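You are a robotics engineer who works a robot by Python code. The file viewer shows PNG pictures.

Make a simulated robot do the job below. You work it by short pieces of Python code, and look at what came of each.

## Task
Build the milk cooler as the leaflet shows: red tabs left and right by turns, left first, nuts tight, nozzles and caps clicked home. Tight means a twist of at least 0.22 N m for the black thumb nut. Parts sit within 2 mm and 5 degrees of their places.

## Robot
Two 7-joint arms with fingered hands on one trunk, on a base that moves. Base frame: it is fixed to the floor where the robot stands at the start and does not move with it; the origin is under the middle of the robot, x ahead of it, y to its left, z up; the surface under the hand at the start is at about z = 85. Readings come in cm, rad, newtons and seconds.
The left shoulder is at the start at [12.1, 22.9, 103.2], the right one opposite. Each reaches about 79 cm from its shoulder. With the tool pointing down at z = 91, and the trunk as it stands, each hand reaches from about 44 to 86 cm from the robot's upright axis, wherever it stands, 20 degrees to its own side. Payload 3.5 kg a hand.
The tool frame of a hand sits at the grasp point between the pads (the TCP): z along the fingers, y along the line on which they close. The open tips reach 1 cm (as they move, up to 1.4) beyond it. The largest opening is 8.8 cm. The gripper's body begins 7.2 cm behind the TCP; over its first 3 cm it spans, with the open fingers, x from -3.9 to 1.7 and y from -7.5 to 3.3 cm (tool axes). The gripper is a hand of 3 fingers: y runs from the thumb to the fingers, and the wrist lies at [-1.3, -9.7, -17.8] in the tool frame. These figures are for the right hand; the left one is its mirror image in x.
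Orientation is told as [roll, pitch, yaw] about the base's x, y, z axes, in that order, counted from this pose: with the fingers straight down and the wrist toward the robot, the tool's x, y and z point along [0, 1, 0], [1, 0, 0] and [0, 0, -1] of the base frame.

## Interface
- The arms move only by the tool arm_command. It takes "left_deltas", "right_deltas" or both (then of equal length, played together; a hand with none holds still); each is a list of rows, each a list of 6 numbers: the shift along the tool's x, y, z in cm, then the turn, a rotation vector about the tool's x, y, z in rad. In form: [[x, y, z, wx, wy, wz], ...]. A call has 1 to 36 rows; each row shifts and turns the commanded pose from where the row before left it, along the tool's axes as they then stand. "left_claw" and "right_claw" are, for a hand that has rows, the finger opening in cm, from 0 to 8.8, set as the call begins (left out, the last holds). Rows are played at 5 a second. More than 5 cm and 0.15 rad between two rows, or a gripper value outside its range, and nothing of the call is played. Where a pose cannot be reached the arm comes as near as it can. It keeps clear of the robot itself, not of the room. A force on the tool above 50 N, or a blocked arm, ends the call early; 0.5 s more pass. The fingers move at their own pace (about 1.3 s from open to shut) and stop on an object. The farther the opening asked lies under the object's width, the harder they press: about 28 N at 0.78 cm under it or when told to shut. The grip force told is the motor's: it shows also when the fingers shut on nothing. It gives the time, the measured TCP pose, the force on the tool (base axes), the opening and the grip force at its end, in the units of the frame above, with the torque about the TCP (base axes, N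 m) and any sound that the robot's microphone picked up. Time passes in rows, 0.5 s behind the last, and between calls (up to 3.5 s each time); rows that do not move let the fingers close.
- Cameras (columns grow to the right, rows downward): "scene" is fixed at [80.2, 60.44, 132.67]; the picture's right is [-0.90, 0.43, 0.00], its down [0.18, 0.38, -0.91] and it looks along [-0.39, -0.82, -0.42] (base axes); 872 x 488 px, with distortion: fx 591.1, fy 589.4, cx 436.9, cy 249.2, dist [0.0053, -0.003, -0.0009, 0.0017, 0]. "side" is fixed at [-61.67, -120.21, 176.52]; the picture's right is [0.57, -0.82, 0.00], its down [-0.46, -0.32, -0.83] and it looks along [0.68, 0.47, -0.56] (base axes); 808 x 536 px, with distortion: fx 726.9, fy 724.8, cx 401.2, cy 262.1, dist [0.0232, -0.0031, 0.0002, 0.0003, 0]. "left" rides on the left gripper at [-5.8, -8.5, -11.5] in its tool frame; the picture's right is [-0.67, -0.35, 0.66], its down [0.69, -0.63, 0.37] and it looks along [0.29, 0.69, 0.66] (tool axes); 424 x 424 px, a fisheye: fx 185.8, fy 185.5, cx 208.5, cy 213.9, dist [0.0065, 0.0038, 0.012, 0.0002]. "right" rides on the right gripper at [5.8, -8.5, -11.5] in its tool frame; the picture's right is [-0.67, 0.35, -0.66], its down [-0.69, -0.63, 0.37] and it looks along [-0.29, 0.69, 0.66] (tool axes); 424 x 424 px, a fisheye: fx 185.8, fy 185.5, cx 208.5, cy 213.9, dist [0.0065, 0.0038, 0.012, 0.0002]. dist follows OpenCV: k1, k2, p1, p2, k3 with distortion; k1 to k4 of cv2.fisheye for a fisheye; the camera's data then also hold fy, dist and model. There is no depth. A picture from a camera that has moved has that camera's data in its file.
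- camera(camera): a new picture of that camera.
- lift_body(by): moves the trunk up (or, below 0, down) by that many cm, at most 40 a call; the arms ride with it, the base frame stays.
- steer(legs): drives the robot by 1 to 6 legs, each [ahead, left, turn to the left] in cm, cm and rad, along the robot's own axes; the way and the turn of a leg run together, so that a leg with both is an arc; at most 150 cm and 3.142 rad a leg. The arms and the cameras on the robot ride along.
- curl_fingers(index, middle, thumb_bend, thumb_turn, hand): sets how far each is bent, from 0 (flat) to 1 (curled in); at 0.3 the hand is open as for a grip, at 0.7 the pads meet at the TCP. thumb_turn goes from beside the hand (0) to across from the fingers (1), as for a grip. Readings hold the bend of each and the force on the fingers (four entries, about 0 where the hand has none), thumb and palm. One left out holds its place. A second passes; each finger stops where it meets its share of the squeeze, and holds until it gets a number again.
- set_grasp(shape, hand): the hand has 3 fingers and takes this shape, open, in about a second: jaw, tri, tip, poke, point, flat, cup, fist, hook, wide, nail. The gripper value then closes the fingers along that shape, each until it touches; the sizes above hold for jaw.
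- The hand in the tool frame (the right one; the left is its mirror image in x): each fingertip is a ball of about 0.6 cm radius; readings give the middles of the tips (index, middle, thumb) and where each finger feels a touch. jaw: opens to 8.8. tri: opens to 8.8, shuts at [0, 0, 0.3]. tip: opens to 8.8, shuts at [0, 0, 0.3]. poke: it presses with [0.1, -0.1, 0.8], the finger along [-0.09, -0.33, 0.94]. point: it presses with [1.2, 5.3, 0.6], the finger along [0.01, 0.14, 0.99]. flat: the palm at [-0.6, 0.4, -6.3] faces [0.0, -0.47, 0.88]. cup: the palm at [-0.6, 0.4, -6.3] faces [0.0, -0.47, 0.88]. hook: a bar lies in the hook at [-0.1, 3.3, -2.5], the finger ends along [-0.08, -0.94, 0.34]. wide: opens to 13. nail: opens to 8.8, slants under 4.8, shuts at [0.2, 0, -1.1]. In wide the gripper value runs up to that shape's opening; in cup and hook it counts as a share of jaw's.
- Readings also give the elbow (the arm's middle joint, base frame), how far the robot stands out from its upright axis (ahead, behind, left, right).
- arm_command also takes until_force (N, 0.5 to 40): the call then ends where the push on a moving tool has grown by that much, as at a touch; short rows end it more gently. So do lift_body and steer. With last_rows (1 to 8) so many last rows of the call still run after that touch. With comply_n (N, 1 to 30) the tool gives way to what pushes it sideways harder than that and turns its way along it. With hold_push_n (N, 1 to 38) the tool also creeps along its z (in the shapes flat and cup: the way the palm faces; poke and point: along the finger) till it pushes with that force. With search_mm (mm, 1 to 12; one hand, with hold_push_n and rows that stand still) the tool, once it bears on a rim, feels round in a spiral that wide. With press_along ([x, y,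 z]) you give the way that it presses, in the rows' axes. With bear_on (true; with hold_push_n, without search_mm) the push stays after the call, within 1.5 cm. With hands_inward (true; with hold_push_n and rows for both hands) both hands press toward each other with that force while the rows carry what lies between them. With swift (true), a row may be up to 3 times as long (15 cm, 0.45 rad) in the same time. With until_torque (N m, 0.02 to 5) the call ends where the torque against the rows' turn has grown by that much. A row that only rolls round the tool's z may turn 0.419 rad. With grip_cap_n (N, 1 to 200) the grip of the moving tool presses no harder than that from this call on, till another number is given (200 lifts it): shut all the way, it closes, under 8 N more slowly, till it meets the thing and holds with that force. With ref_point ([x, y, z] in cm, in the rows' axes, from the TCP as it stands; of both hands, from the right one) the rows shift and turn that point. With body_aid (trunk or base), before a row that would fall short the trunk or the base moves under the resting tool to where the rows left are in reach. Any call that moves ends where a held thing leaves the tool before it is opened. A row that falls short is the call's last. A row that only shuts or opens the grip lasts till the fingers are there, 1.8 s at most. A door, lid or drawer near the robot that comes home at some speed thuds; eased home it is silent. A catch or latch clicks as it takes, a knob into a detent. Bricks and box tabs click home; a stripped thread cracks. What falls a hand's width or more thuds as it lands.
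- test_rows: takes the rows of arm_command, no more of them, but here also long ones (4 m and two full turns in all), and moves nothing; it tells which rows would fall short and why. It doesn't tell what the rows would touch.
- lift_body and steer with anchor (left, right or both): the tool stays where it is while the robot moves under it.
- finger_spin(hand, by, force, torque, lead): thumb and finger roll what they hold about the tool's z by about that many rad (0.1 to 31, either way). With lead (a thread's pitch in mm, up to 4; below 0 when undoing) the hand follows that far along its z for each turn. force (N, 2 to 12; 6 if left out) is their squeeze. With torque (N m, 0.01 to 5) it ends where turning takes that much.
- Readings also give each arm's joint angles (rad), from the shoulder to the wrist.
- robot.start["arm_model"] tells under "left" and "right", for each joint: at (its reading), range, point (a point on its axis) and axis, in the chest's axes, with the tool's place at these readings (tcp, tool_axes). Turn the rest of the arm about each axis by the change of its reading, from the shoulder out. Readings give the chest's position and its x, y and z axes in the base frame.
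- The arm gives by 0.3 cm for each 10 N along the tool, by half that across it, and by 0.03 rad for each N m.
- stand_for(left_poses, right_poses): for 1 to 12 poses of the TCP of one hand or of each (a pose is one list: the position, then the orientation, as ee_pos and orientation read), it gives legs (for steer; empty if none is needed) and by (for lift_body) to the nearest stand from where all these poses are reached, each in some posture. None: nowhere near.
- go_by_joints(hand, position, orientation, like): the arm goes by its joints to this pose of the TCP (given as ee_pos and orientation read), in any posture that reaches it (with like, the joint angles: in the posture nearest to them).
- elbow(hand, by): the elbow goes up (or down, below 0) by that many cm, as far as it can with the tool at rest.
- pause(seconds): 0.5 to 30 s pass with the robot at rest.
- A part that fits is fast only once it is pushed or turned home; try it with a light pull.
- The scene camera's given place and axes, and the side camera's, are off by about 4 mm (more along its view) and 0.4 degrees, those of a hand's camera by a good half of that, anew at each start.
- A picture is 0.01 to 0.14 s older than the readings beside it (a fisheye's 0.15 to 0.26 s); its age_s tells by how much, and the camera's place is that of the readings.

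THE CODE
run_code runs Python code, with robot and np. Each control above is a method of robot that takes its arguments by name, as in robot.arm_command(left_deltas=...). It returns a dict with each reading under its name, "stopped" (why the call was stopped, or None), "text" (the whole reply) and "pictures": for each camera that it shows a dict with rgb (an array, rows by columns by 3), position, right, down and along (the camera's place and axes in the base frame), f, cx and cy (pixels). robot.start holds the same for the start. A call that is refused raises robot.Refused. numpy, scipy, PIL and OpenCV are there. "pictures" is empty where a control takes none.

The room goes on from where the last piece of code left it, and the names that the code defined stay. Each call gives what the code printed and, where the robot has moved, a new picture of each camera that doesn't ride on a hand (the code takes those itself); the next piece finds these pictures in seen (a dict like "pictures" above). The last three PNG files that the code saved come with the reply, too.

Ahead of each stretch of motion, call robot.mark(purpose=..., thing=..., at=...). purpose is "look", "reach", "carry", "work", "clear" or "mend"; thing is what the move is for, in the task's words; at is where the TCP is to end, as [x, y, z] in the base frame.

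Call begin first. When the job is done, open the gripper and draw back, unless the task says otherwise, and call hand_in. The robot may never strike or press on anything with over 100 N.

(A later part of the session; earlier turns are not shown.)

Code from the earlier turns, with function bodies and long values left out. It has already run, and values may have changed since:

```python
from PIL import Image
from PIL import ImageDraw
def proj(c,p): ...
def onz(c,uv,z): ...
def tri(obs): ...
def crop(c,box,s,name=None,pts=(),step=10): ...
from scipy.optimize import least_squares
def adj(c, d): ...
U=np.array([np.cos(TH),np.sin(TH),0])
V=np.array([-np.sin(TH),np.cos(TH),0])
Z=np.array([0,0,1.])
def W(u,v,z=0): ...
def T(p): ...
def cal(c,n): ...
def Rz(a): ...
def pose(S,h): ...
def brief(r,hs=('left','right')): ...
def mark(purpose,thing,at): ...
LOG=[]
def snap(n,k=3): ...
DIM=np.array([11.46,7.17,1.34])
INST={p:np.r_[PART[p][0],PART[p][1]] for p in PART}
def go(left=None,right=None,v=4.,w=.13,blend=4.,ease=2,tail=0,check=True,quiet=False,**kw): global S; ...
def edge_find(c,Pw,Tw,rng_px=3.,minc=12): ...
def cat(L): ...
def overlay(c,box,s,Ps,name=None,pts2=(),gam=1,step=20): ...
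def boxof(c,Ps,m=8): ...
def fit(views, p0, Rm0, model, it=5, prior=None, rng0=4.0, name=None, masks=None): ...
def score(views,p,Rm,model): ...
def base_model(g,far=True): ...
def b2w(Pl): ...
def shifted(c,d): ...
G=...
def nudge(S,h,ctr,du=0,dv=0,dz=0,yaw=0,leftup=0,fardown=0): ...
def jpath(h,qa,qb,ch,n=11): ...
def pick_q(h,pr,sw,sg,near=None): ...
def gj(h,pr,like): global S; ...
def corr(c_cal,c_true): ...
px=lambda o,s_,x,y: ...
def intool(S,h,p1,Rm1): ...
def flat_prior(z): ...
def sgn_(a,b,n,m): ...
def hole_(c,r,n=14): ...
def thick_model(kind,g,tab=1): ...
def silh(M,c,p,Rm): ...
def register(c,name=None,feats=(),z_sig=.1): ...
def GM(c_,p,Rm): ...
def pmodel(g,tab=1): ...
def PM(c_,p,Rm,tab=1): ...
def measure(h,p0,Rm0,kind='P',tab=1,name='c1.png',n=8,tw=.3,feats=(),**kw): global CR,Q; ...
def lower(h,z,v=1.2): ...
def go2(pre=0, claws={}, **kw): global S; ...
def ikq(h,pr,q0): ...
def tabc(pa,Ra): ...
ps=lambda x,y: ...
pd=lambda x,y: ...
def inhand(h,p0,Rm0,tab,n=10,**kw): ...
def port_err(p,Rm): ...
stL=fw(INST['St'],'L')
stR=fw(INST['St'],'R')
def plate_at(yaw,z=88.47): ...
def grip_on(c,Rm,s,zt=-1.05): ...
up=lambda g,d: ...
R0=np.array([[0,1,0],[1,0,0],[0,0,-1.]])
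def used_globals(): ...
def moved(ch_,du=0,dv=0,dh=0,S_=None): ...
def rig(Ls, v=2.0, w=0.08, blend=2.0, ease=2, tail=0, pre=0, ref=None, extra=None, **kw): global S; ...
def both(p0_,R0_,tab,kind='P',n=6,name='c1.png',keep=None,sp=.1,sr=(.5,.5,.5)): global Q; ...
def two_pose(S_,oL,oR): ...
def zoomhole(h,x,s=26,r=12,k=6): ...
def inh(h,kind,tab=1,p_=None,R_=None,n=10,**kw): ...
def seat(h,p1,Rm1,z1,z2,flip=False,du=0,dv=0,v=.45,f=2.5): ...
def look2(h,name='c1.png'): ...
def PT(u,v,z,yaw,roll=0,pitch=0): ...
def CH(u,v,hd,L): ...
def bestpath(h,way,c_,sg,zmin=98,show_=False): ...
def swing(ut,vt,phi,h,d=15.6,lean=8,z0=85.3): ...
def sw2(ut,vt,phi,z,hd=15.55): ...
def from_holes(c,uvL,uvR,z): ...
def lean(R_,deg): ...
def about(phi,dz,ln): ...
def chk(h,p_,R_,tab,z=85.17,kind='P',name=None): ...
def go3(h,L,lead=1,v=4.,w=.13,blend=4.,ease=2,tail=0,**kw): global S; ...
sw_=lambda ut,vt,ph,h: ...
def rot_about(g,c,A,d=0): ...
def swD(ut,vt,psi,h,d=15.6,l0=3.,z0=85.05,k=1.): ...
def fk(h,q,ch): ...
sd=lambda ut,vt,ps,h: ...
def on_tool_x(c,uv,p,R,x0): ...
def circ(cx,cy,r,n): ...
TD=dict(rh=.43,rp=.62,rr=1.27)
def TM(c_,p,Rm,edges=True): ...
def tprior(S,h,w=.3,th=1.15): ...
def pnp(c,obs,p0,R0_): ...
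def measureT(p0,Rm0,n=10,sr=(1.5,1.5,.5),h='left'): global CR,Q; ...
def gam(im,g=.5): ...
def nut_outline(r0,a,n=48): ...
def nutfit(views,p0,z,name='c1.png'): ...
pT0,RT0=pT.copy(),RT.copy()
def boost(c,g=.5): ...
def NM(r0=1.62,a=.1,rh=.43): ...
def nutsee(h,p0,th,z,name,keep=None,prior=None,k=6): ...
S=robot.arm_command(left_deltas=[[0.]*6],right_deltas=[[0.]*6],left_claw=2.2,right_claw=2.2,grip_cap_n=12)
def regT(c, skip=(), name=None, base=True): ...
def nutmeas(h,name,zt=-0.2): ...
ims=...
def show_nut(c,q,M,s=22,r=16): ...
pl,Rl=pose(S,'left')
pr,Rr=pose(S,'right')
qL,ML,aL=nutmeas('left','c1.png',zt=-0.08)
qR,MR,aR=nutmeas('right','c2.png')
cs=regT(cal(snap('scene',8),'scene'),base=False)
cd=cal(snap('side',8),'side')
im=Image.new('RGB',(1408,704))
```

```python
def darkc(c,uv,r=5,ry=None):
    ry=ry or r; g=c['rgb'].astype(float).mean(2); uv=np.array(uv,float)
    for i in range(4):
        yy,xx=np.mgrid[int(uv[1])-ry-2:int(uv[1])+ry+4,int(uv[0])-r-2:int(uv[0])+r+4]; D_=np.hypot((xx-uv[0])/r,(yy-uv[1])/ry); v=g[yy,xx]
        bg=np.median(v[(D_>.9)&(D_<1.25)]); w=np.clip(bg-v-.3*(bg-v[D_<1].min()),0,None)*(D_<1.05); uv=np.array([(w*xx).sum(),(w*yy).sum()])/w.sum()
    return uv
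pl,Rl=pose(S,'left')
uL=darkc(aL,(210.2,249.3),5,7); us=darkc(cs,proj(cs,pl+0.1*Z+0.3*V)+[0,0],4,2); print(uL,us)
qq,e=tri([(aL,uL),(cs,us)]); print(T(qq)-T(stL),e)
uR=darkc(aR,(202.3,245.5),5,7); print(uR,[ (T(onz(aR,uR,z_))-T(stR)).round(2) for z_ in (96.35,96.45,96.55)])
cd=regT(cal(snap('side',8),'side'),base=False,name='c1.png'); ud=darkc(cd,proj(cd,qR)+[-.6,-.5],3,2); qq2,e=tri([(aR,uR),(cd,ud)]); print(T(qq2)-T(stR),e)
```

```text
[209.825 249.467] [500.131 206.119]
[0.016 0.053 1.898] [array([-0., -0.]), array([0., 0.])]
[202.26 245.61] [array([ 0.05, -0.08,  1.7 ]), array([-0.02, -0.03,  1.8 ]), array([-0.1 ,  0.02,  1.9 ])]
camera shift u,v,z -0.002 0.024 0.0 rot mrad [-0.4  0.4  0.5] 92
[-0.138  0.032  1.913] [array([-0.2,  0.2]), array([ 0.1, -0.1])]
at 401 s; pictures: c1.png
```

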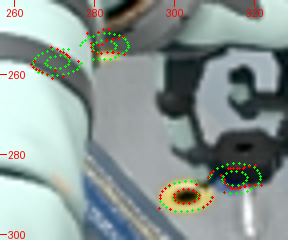

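```python
pl,Rl=pose(S,'left')
go(left=[(pl-0.03*V-1.2*Z,Rl)],v=.2,ease=0,until_force=2.5)
pr,Rr=pose(S,'right')
mark('carry','black thumb nut',pr-0.6*Z)
go(right=[(pr+0.05*U-0.1*Z,Rr),(pr+0.05*U-1.2*Z,Rr)],v=.2,ease=0,blend=.02,until_force=2.5)
cs=regT(cal(snap('scene',8),'scene'),base=False); cd=cal(snap('side',8),'side')
def both_nuts():
    im=Image.new('RGB',(1408,704))
    for i,(c_,st_) in enumerate(((cs,stL),(cd,stR))):
        uv=proj(c_,st_).round().astype(int); im.paste(gam(crop(c_,(uv[0]-22,uv[1]-20,uv[0]+22,uv[1]+24),16,None,step=5,pts=[st_+z_*Z for z_ in (0,1,-1,-2,-3.07)]),.6),(704*i,0))
    im.save('a.png')
both_nuts()
```

```text
rows 7
t 402.6 stopped None
left T [ 0.05 10.92 95.09] rp [0.006 0.001] yaw -0.21 F [-0.3, 0.1, -0.7] M [-0.02, -0.03, 0.03] gap 2.9 gf 12.0 ff [9.9, 0.0, 0.0, 0.0, 10.0, 0.1]
    q [1.791, 0.744, -1.346, 2.028, 1.712, -2.005, 2.47] elb [ -6.  41. 116.] tips [[-0.06, 1.99, 0.29], [0.75, -0.27, -4.93], [-0.01, -2.15, 0.23]]
{'left_touch': [[0.04, 1.58, 0.34], None, [0.05, -1.69, 0.2]], 'right_touch': [[0.06, 1.76, 0.31], None, [-0.1, -1.78, 0.3]], "left joints allow a turn about the tool's z of": [2.793, -1.222]}
rows 7
t 404.4 stopped None
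right T [ -0.04 -11.65  94.98] rp [-0.006  0.004] yaw -0.27 F [0.3, 0.0, 0.1] M [0.0, 0.0, 0.03] gap 2.9 gf 12.3 ff [10.8, 0.0, 0.1, 0.1, 10.8, 0.1]
    q [1.222, 1.229, -0.815, 2.142, 1.532, -1.662, 1.532] elb [-27. -35. 109.] tips [[0.02, 1.92, 0.34], [-0.71, -0.14, -4.93], [0.1, -2.04, 0.28]]
{'left_touch': [[0.03, 1.51, 0.33], None, [0.13, -1.7, 0.18]], 'right_touch': [[0.05, 1.69, 0.26], None, [-0.04, -1.69, 0.31]], "right joints allow a turn about the tool's z of": [1.047, -2.094]}
camera shift u,v,z -0.004 0.084 -0.086 rot mrad [ 0.5 -0.4 -0.7] 114
at 404 s; pictures: scene, side, a.png
```

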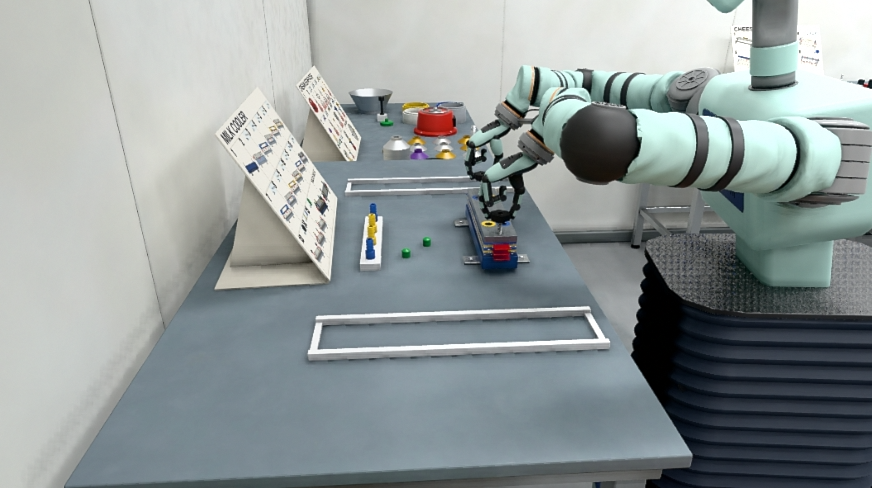

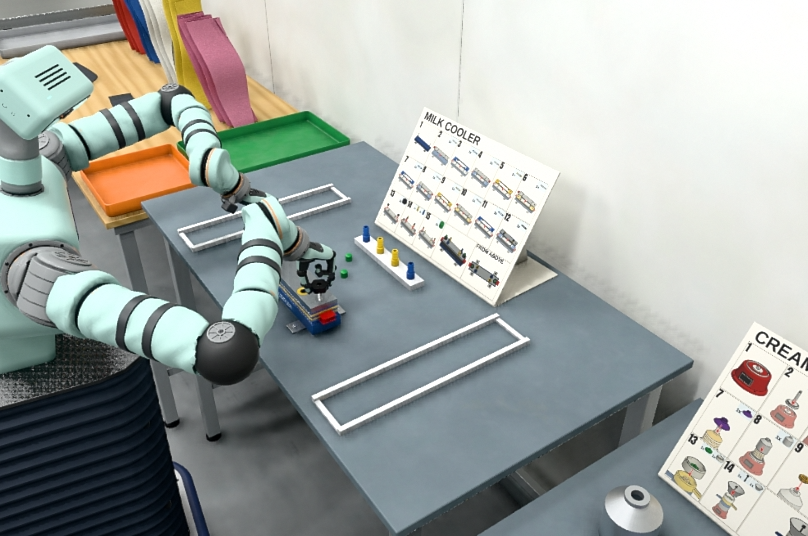

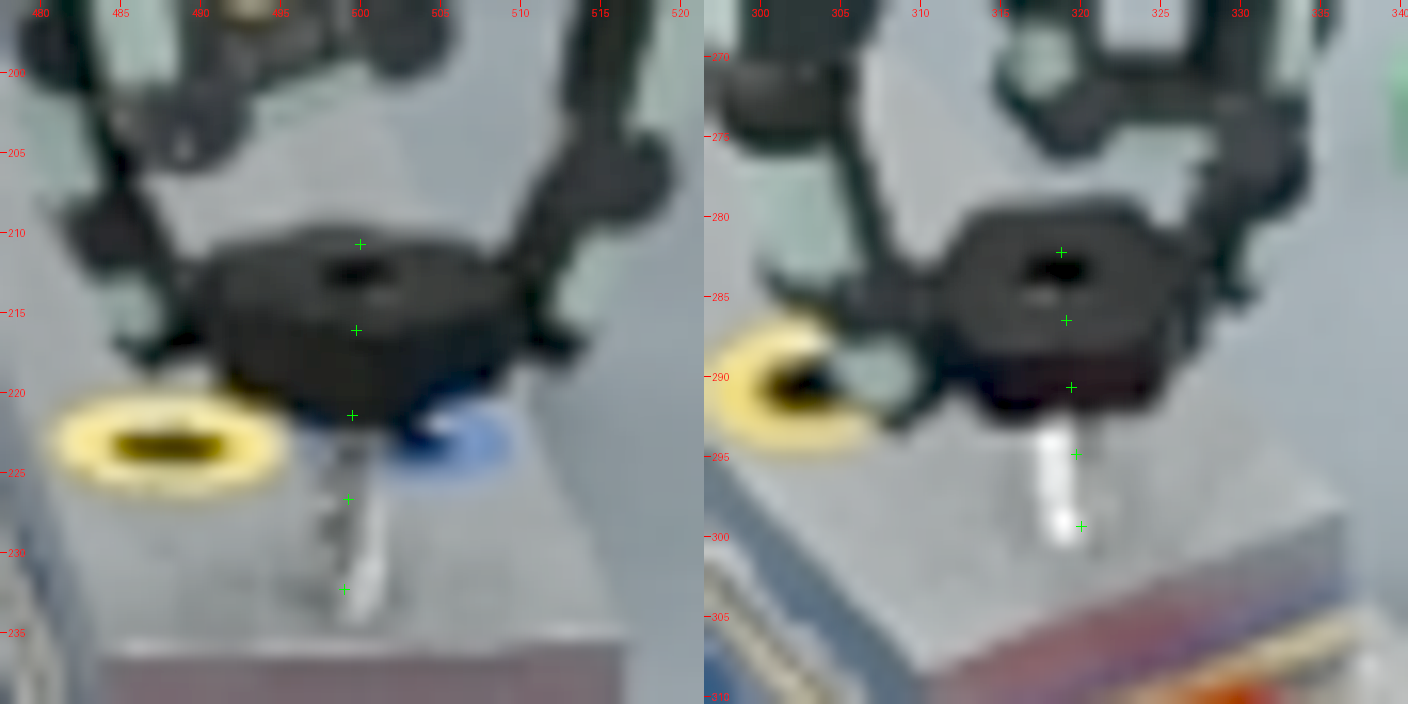

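```python
pl,Rl=pose(S,'left')
mark('carry','black thumb nut',pl-1.5*Z)
go(left=[(pl-2.4*Z,Rl)],v=.3,ease=0,until_force=3)
pr,Rr=pose(S,'right')
mark('carry','black thumb nut',pr-1.5*Z)
go(right=[(pr-2.4*Z,Rr)],v=.3,ease=0,until_force=3)
cs=regT(cal(snap('scene',8),'scene'),base=False); cd=cal(snap('side',8),'side'); both_nuts()
```

```text
rows 9
t 406.7 stopped stopped in row 9 (left hand): the force on the tool changed by as much as was asked; the commanded pose now lies on the row's line, as far along as the tool got
left T [ 0.04 11.03 93.29] rp [0.006 0.001] yaw -0.21 F [0.4, -0.1, 0.4] M [0.03, 0.01, -0.04] gap 2.9 gf 11.5 ff [10.2, 0.0, 0.0, 0.0, 10.8, 0.1]
    q [1.758, 0.731, -1.367, 2.032, 1.66, -1.99, 2.478] elb [ -6.  41. 114.] tips [[-0.06, 1.99, 0.29], [0.75, -0.27, -4.93], [-0.01, -2.15, 0.23]]
{'left_touch': [[-0.02, 1.59, 0.35], None, [0.11, -1.6, 0.17]], 'right_touch': [[0.14, 1.71, 0.26], None, [0.06, -1.67, 0.37]], "left joints allow a turn about the tool's z of": [2.793, -1.047], 'stopped in row 9 (left hand)': "the force on the tool changed by as much as was asked; the commanded pose now lies on the row's line, as far along as the tool got"}
rows 9
t 409.0 stopped stopped in row 9 (right hand): the force on the tool changed by as much as was asked; the commanded pose now lies on the row's line, as far along as the tool got
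right T [ -0.09 -11.58  93.23] rp [-0.006  0.002] yaw -0.27 F [0.0, -0.9, 1.0] M [-0.01, -0.02, 0.0] gap 2.9 gf 12.2 ff [11.3, 0.0, 0.1, 0.0, 11.1, 0.0]
    q [1.182, 1.213, -0.827, 2.143, 1.473, -1.634, 1.529] elb [-27. -35. 107.] tips [[0.02, 1.92, 0.34], [-0.71, -0.14, -4.93], [0.07, -2.14, 0.24]]
{'left_touch': [[-0.03, 1.61, 0.34], None, [0.1, -1.66, 0.17]], 'right_touch': [[0.0, 1.68, 0.22], None, [-0.16, -1.76, 0.18]], "right joints allow a turn about the tool's z of": [1.047, -2.094], 'stopped in row 9 (right hand)': "the force on the tool changed by as much as was asked; the commanded pose now lies on the row's line, as far along as the tool got"}
camera shift u,v,z 0.13 -0.003 -0.016 rot mrad [ 1.3 -1.8 21.5] 100
at 409 s; pictures: scene, side, a.png
```

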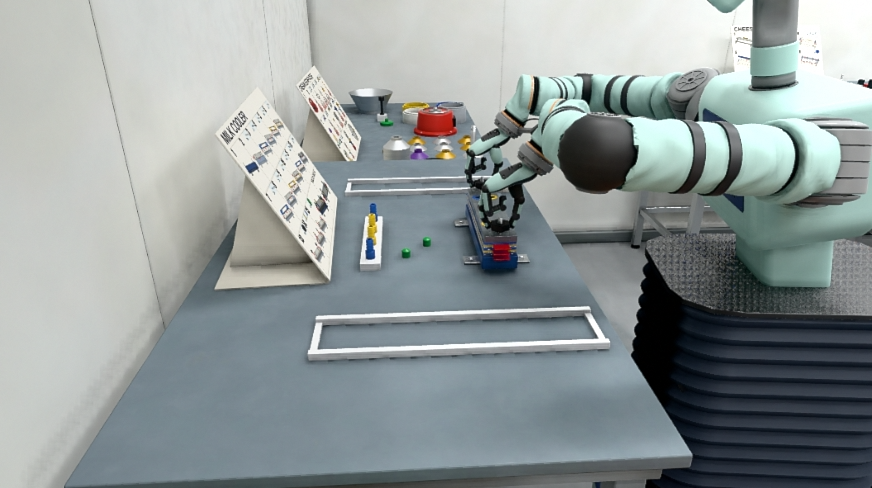

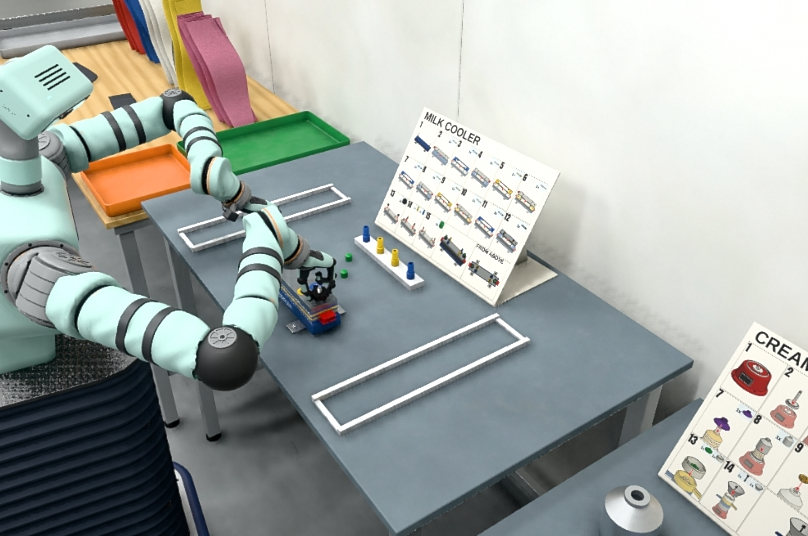

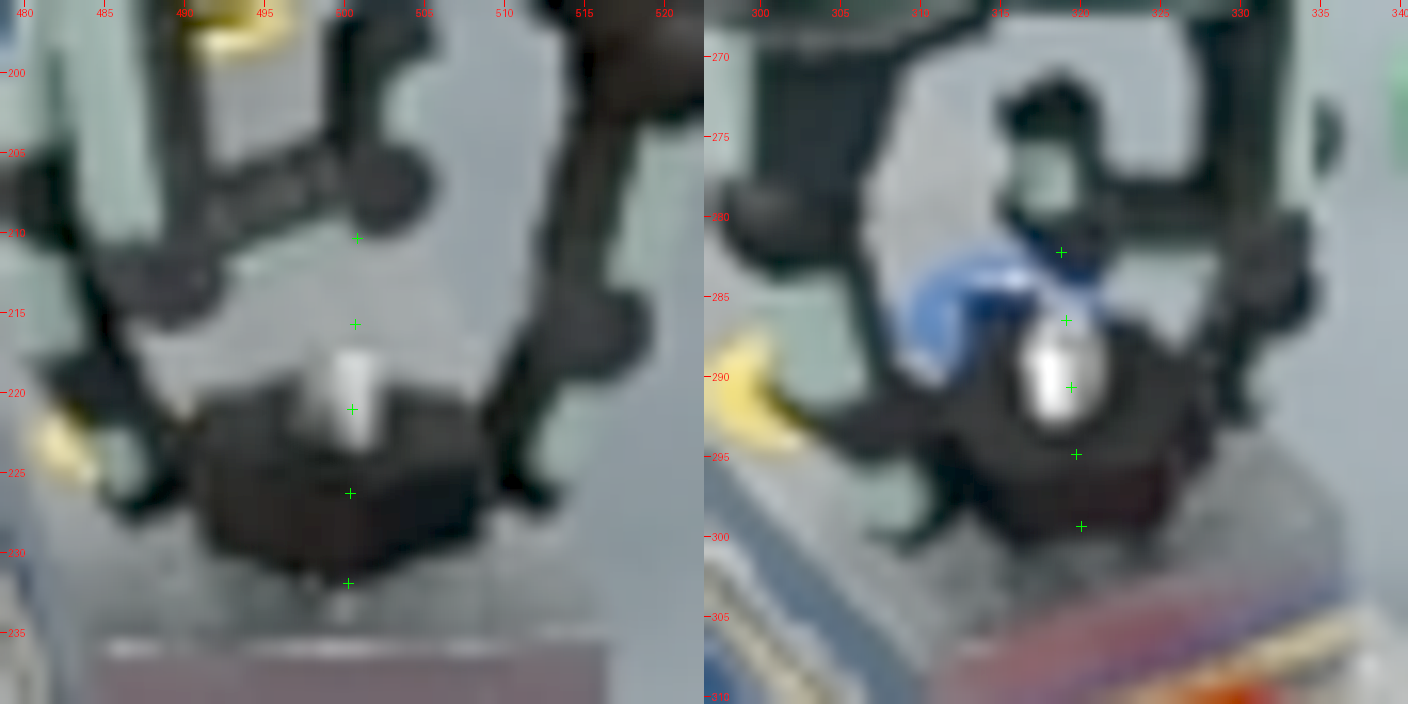

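```python
import inspect
brief(S)
print(S['text'])
```

```text
t 409.0 stopped stopped in row 9 (right hand): the force on the tool changed by as much as was asked; the commanded pose now lies on the row's line, as far along as the tool got
left T [ 0.03 10.98 93.28] rp [0.006 0.001] yaw -0.21 F [0.4, 1.0, 1.7] M [0.01, -0.01, -0.01] gap 2.89 gf 12.2 ff [9.9, 0.0, 0.1, 0.1, 10.1, 0.0]
    q [1.758, 0.73, -1.367, 2.028, 1.66, -1.99, 2.478] elb [ -6.  41. 114.] tips [[-0.06, 1.99, 0.29], [0.75, -0.27, -4.93], [-0.01, -2.15, 0.23]]
right T [ -0.09 -11.58  93.23] rp [-0.006  0.002] yaw -0.27 F [0.0, -0.9, 1.0] M [-0.01, -0.02, 0.0] gap 2.9 gf 12.2 ff [11.3, 0.0, 0.1, 0.0, 11.1, 0.0]
    q [1.182, 1.213, -0.827, 2.143, 1.473, -1.634, 1.529] elb [-27. -35. 107.] tips [[0.02, 1.92, 0.34], [-0.71, -0.14, -4.93], [0.07, -2.14, 0.24]]
{'left_touch': [[-0.03, 1.61, 0.34], None, [0.1, -1.66, 0.17]], 'right_touch': [[0.0, 1.68, 0.22], None, [-0.16, -1.76, 0.18]], "right joints allow a turn about the tool's z of": [1.047, -2.094], 'stopped in row 9 (right hand)': "the force on the tool changed by as much as was asked; the commanded pose now lies on the row's line, as far along as the tool got"}
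time_s: 409.0
left_ee_pos: [29.91, -22.29, 93.28]
left_orientation: [0.006, 0.001, -0.372]
left_force: [0.4, 1.0, 1.7]
left_moment: [0.01, -0.01, -0.01]
left_finger_gap: 2.89
left_gripper_force: 12.2
left_shape: tip
left_bend: [0.58, 1.0, 0.56, 1.0]
left_finger forces: [9.9, 0.0, 0.1, 0.1, 10.1, 0.0]
left_fingertips: [[-0.06, 1.99, 0.29], [0.75, -0.27, -4.93], [-0.01, -2.15, 0.23]]
left_touch: [[-0.03, 1.61, 0.34], -, [0.1, -1.66, 0.17]]
left_joint angles: [1.758, 0.73, -1.367, 2.028, 1.66, -1.99, 2.478]
left_elbow: [35.19, 7.92, 114.41]
right_ee_pos: [21.68, -43.29, 93.23]
right_orientation: [-0.006, 0.002, -0.373]
right_force: [0.0, -0.9, 1.0]
right_moment: [-0.01, -0.02, 0.0]
right_finger_gap: 2.9
right_gripper_force: 12.2
right_shape: tip
right_bend: [0.57, 1.0, 0.57, 1.0]
right_finger forces: [11.3, 0.0, 0.1, 0.0, 11.1, 0.0]
right_fingertips: [[0.02, 1.92, 0.34], [-0.71, -0.14, -4.93], [0.07, -2.14, 0.24]]
right_touch: [[0.0, 1.68, 0.22], -, [-0.16, -1.76, 0.18]]
right_joint angles: [1.182, 1.213, -0.827, 2.143, 1.473, -1.634, 1.529]
right_elbow: [-12.1, -55.42, 107.45]
right joints allow a turn about the tool's z of: [1.047, -2.094]
trunk travel left (down, up): [-18.2, 27.3]
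robot x, y, heading: [-14.09, -1.11, -0.511]
stands out: [55.8, 25.4, 36.6, 53.6]
chest position: [-11.0, -2.56, 110.13]
chest axes: [[0.8548, -0.4793, -0.1989], [0.4892, 0.8721, 0.0007], [0.1731, -0.0979, 0.98]]
stopped in row 9 (right hand): the force on the tool changed by as much as was asked; the commanded pose now lies on the row's line, as far along as the tool got
at 409 s; pictures: none, as the robot has not moved
```

```python
cs=snap('scene'); cd=snap('side'); cl=snap('left'); cr=snap('right')
both_nuts()
im=Image.new('RGB',(1696,848))
im.paste(Image.fromarray(cl['rgb']).resize((848,848),Image.BICUBIC),(0,0)); im.paste(Image.fromarray(cr['rgb']).resize((848,848),Image.BICUBIC),(848,0)); im.save('b.png')
Image.fromarray(cs['rgb']).resize((1744,976),Image.BICUBIC).save('c.png')
```

```text
at 409 s; pictures: a.png, b.png, c.png
```

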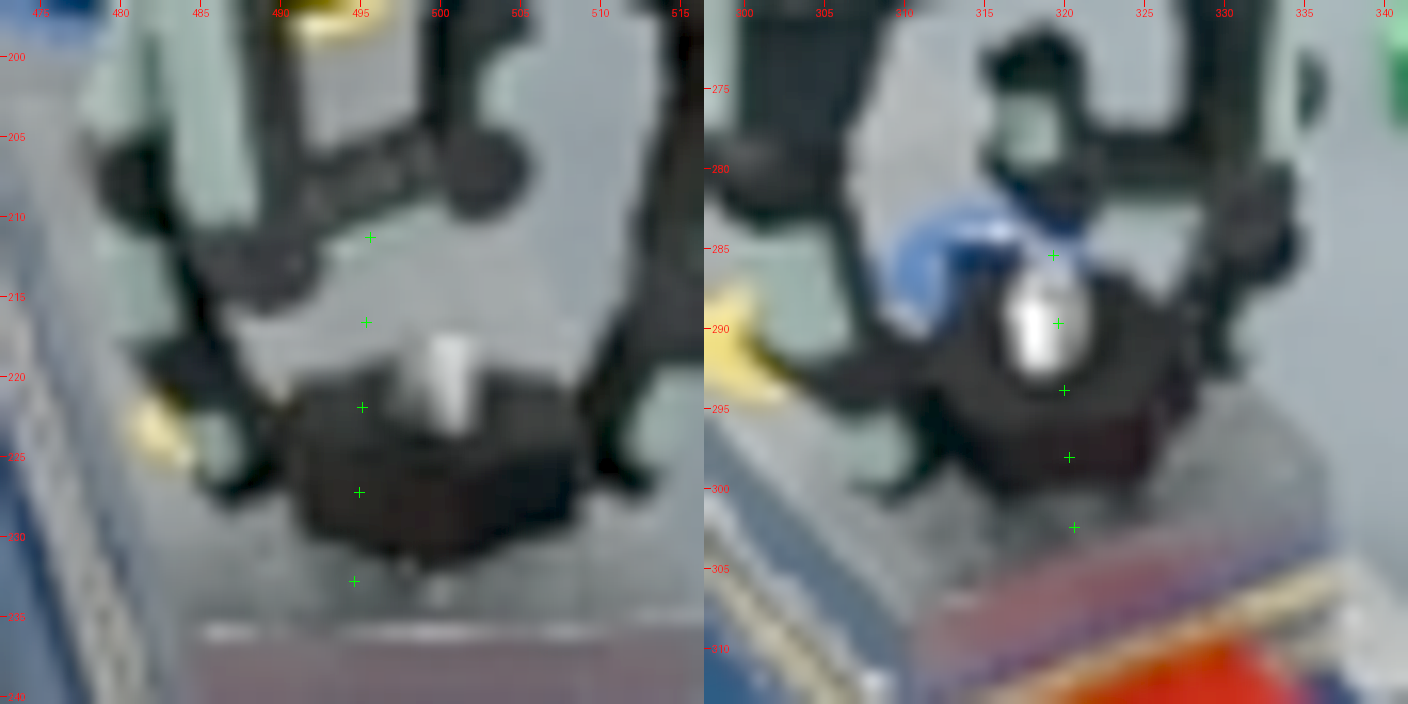

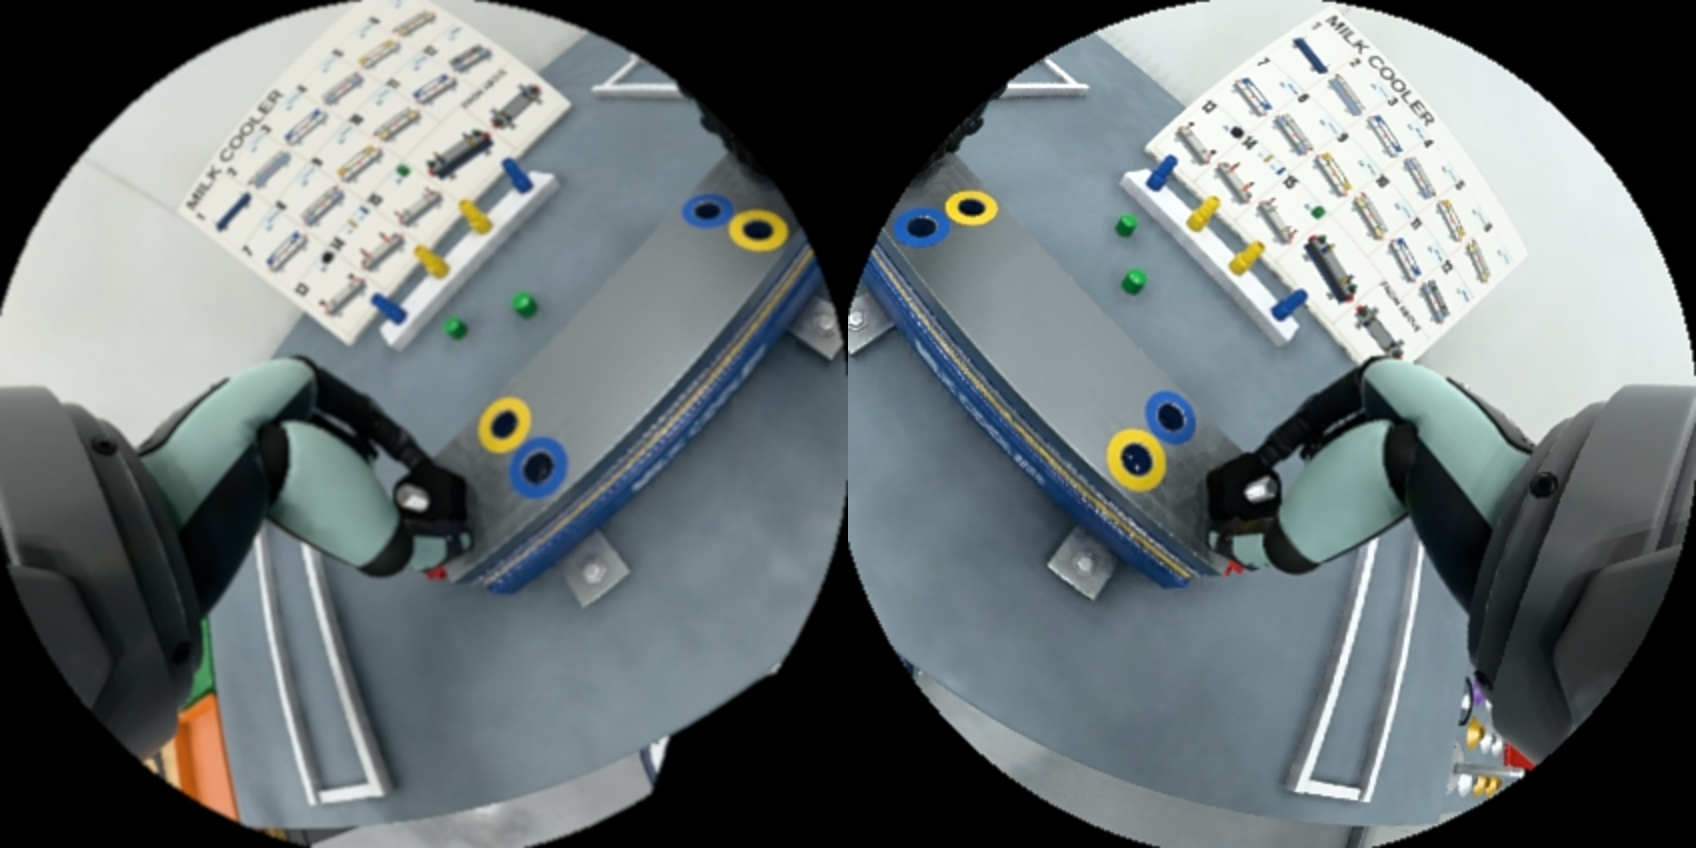

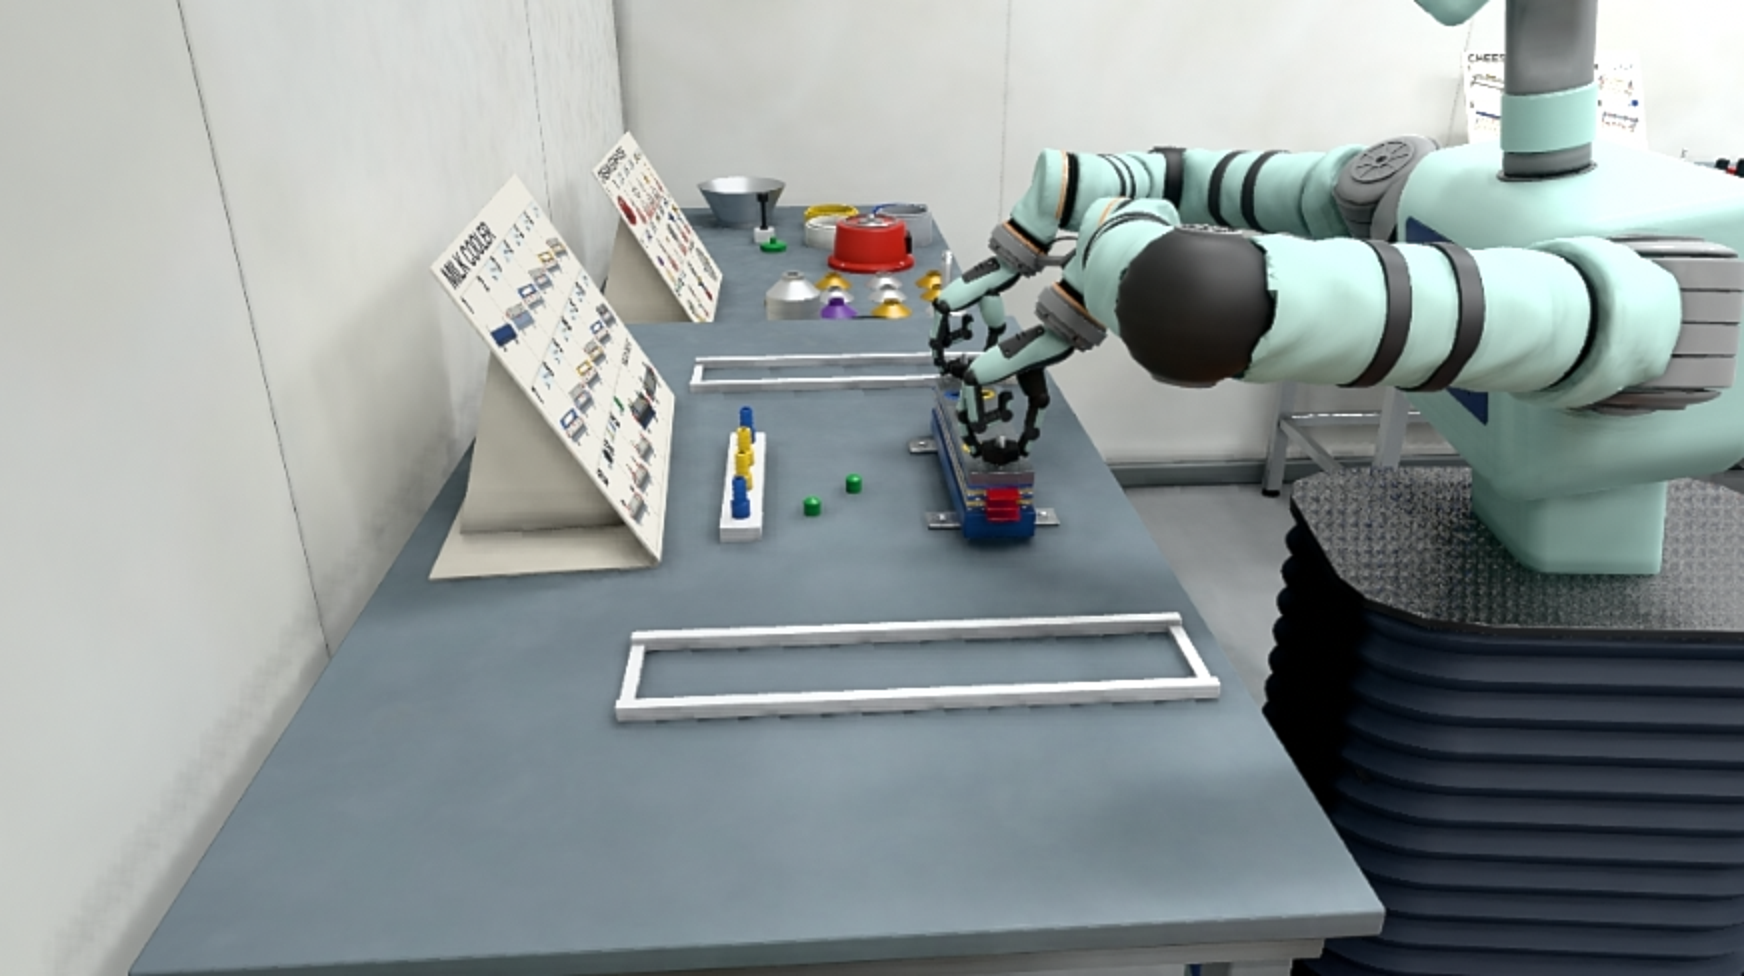

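```python
cs0,cd0,cl0,cr0=cs,cd,cl,cr
mark('work','black thumb nut',W(-0.05,-11.58,92.9))
S=robot.finger_spin(hand='right',by=6.3,force=6,torque=0.3,lead=2); LOG.append(S); brief(S,['right'])
print(S['text'][-900:])
cs=snap('scene'); cd=snap('side'); cr=snap('right')
both_nuts()
im=Image.new('RGB',(1600,800))
for i,c_ in enumerate((cr0,cr)): im.paste(gam(crop(c_,(155,195,255,295),8,None),.6),(800*i,0))
im.save('b.png')
```

```text
t 431.4 stopped None
right T [ -0.09 -11.71  93.05] rp [-0.006  0.002] yaw -0.16 F [-0.7, -0.4, -0.1] M [-0.03, 0.0, 0.01] gap 2.97 gf 0.0 ff [0.0, 0.0, 0.0, 0.0, 0.0, 0.0]
    q [1.178, 1.211, -0.829, 2.142, 1.466, -1.63, 1.527] elb [-28. -35. 108.] tips [[0.81, 2.26, 0.39], [-0.71, -0.18, -4.15], [-0.78, -2.36, 0.32]]
{'left_touch': [[-0.02, 1.58, 0.33], None, [0.08, -1.6, 0.2]], 'fingers rolled': 6.318, 'strokes': 11}
[0.08, -1.6, 0.2]]
left_joint angles: [1.758, 0.728, -1.367, 2.028, 1.66, -1.99, 2.478]
left_elbow: [34.69, 7.52, 114.23]
right_ee_pos: [21.63, -43.41, 93.05]
right_orientation: [-0.006, 0.002, -0.371]
right_force: [-0.7, -0.4, -0.1]
right_moment: [-0.03, 0.0, 0.01]
right_finger_gap: 2.97
right_gripper_force: 0.0
right_shape: tip
right_bend: [0.54, 0.95, 0.6, 1.0]
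right_finger forces: [0.0, 0.0, 0.0, 0.0, 0.0, 0.0]
right_fingertips: [[0.81, 2.26, 0.39], [-0.71, -0.18, -4.15], [-0.78, -2.36, 0.32]]
right_joint angles: [1.178, 1.211, -0.829, 2.142, 1.466, -1.63, 1.527]
right_elbow: [-12.44, -55.5, 107.58]
trunk travel left (down, up): [-18.2, 27.3]
robot x, y, heading: [-14.09, -1.11, -0.511]
stands out: [56.1, 25.4, 36.6, 53.6]
chest position: [-10.99, -2.58, 110.13]
chest axes: [[0.8548, -0.4793, -0.199], [0.4892, 0.8722, 0.0007], [0.1732, -0.098, 0.98]]
fingers rolled: 6.318
strokes: 11
at 432 s; pictures: scene, side, a.png, b.png
```

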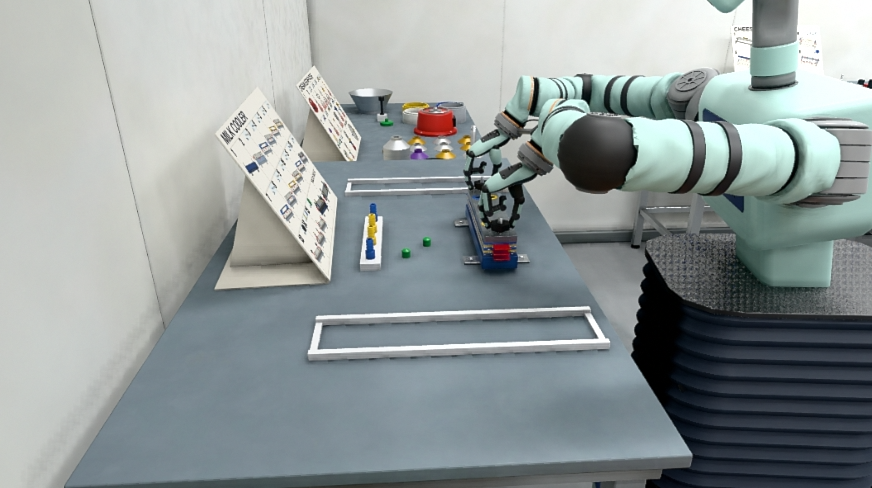

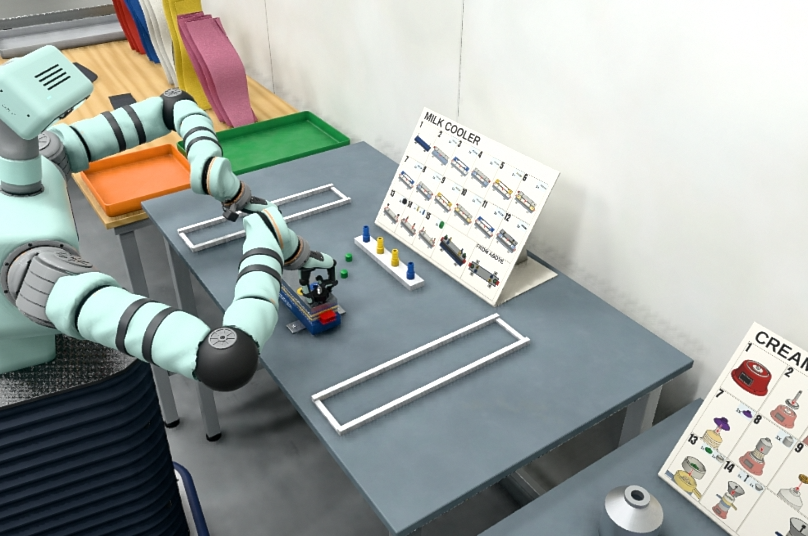

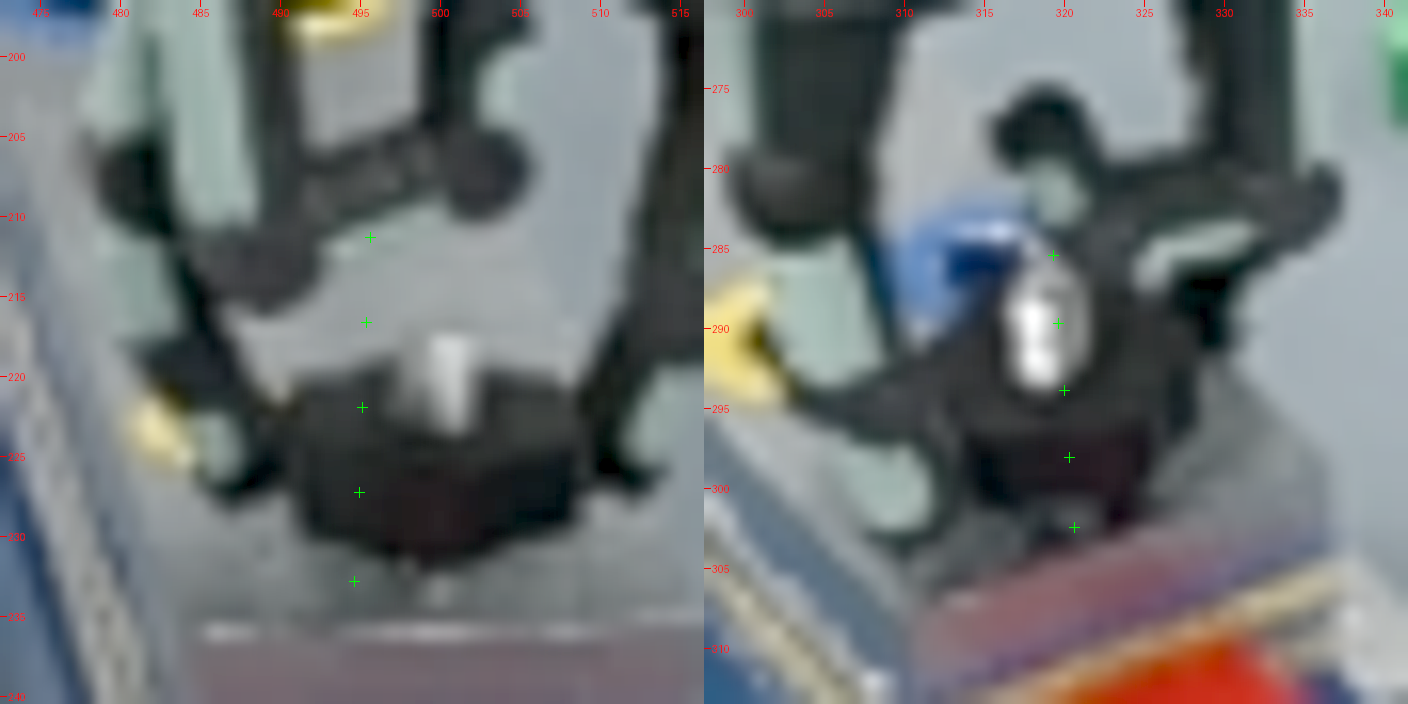

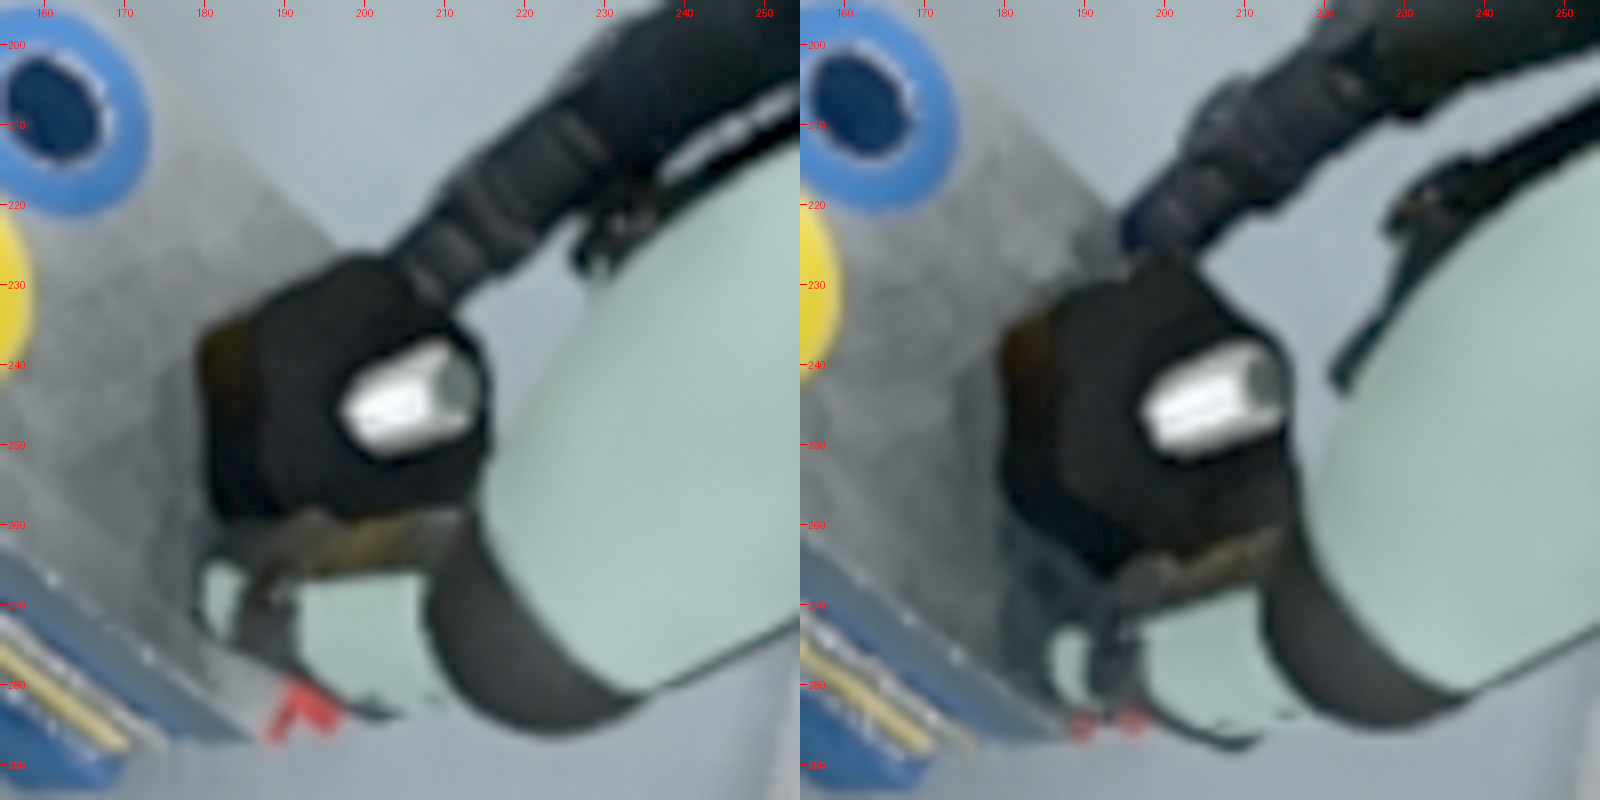

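```python
cr1=cr
mark('work','black thumb nut',W(-0.09,-11.68,92.8))
S=robot.finger_spin(hand='right',by=15,force=6,torque=0.3,lead=1.6); LOG.append(S); brief(S,['right'])
print(S['text'][-500:])
cs=snap('scene'); cd=snap('side'); cr=snap('right')
both_nuts()
im=Image.new('RGB',(1600,800))
for i,c_ in enumerate((cr1,cr)): im.paste(gam(crop(c_,(155,195,255,295),8,None),.6),(800*i,0))
im.save('b.png')
```

```text
t 503.3 stopped None
right T [  0.17 -11.64  92.61] rp [ 0.001 -0.009] yaw -17.17 F [0.0, -0.7, 1.0] M [0.02, 0.01, 0.04] gap 5.26 gf 0.0 ff [0.0, 0.0, 0.0, 0.0, 0.0, 0.1]
    q [1.26, 1.162, -0.934, 2.154, 1.471, -1.869, 1.974] elb [-26. -34. 108.] tips [[-0.01, 3.19, 0.29], [-0.78, -0.25, -4.03], [-0.07, -3.3, 0.21]]
{'left_mean force': [-0.57, -1.71, 0.35], 'left_touch': [[0.04, 1.62, 0.31], None, [0.06, -1.73, 0.15]], 'right_mean force': [-0.38, -0.85, 1.07], 'fingers rolled': 15.01, 'strokes': 25}
 0.0, 0.0, 0.1]
right_fingertips: [[-0.01, 3.19, 0.29], [-0.78, -0.25, -4.03], [-0.07, -3.3, 0.21]]
right_joint angles: [1.26, 1.162, -0.934, 2.154, 1.471, -1.869, 1.974]
right_elbow: [-10.36, -54.91, 107.85]
trunk travel left (down, up): [-18.2, 27.3]
robot x, y, heading: [-14.09, -1.11, -0.511]
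stands out: [56.8, 25.4, 36.5, 52.1]
chest position: [-10.99, -2.62, 110.13]
chest axes: [[0.8548, -0.4792, -0.1992], [0.4892, 0.8721, 0.0011], [0.1732, -0.0984, 0.98]]
fingers rolled: 15.01
strokes: 25
at 503 s; pictures: scene, side, a.png, b.png
```

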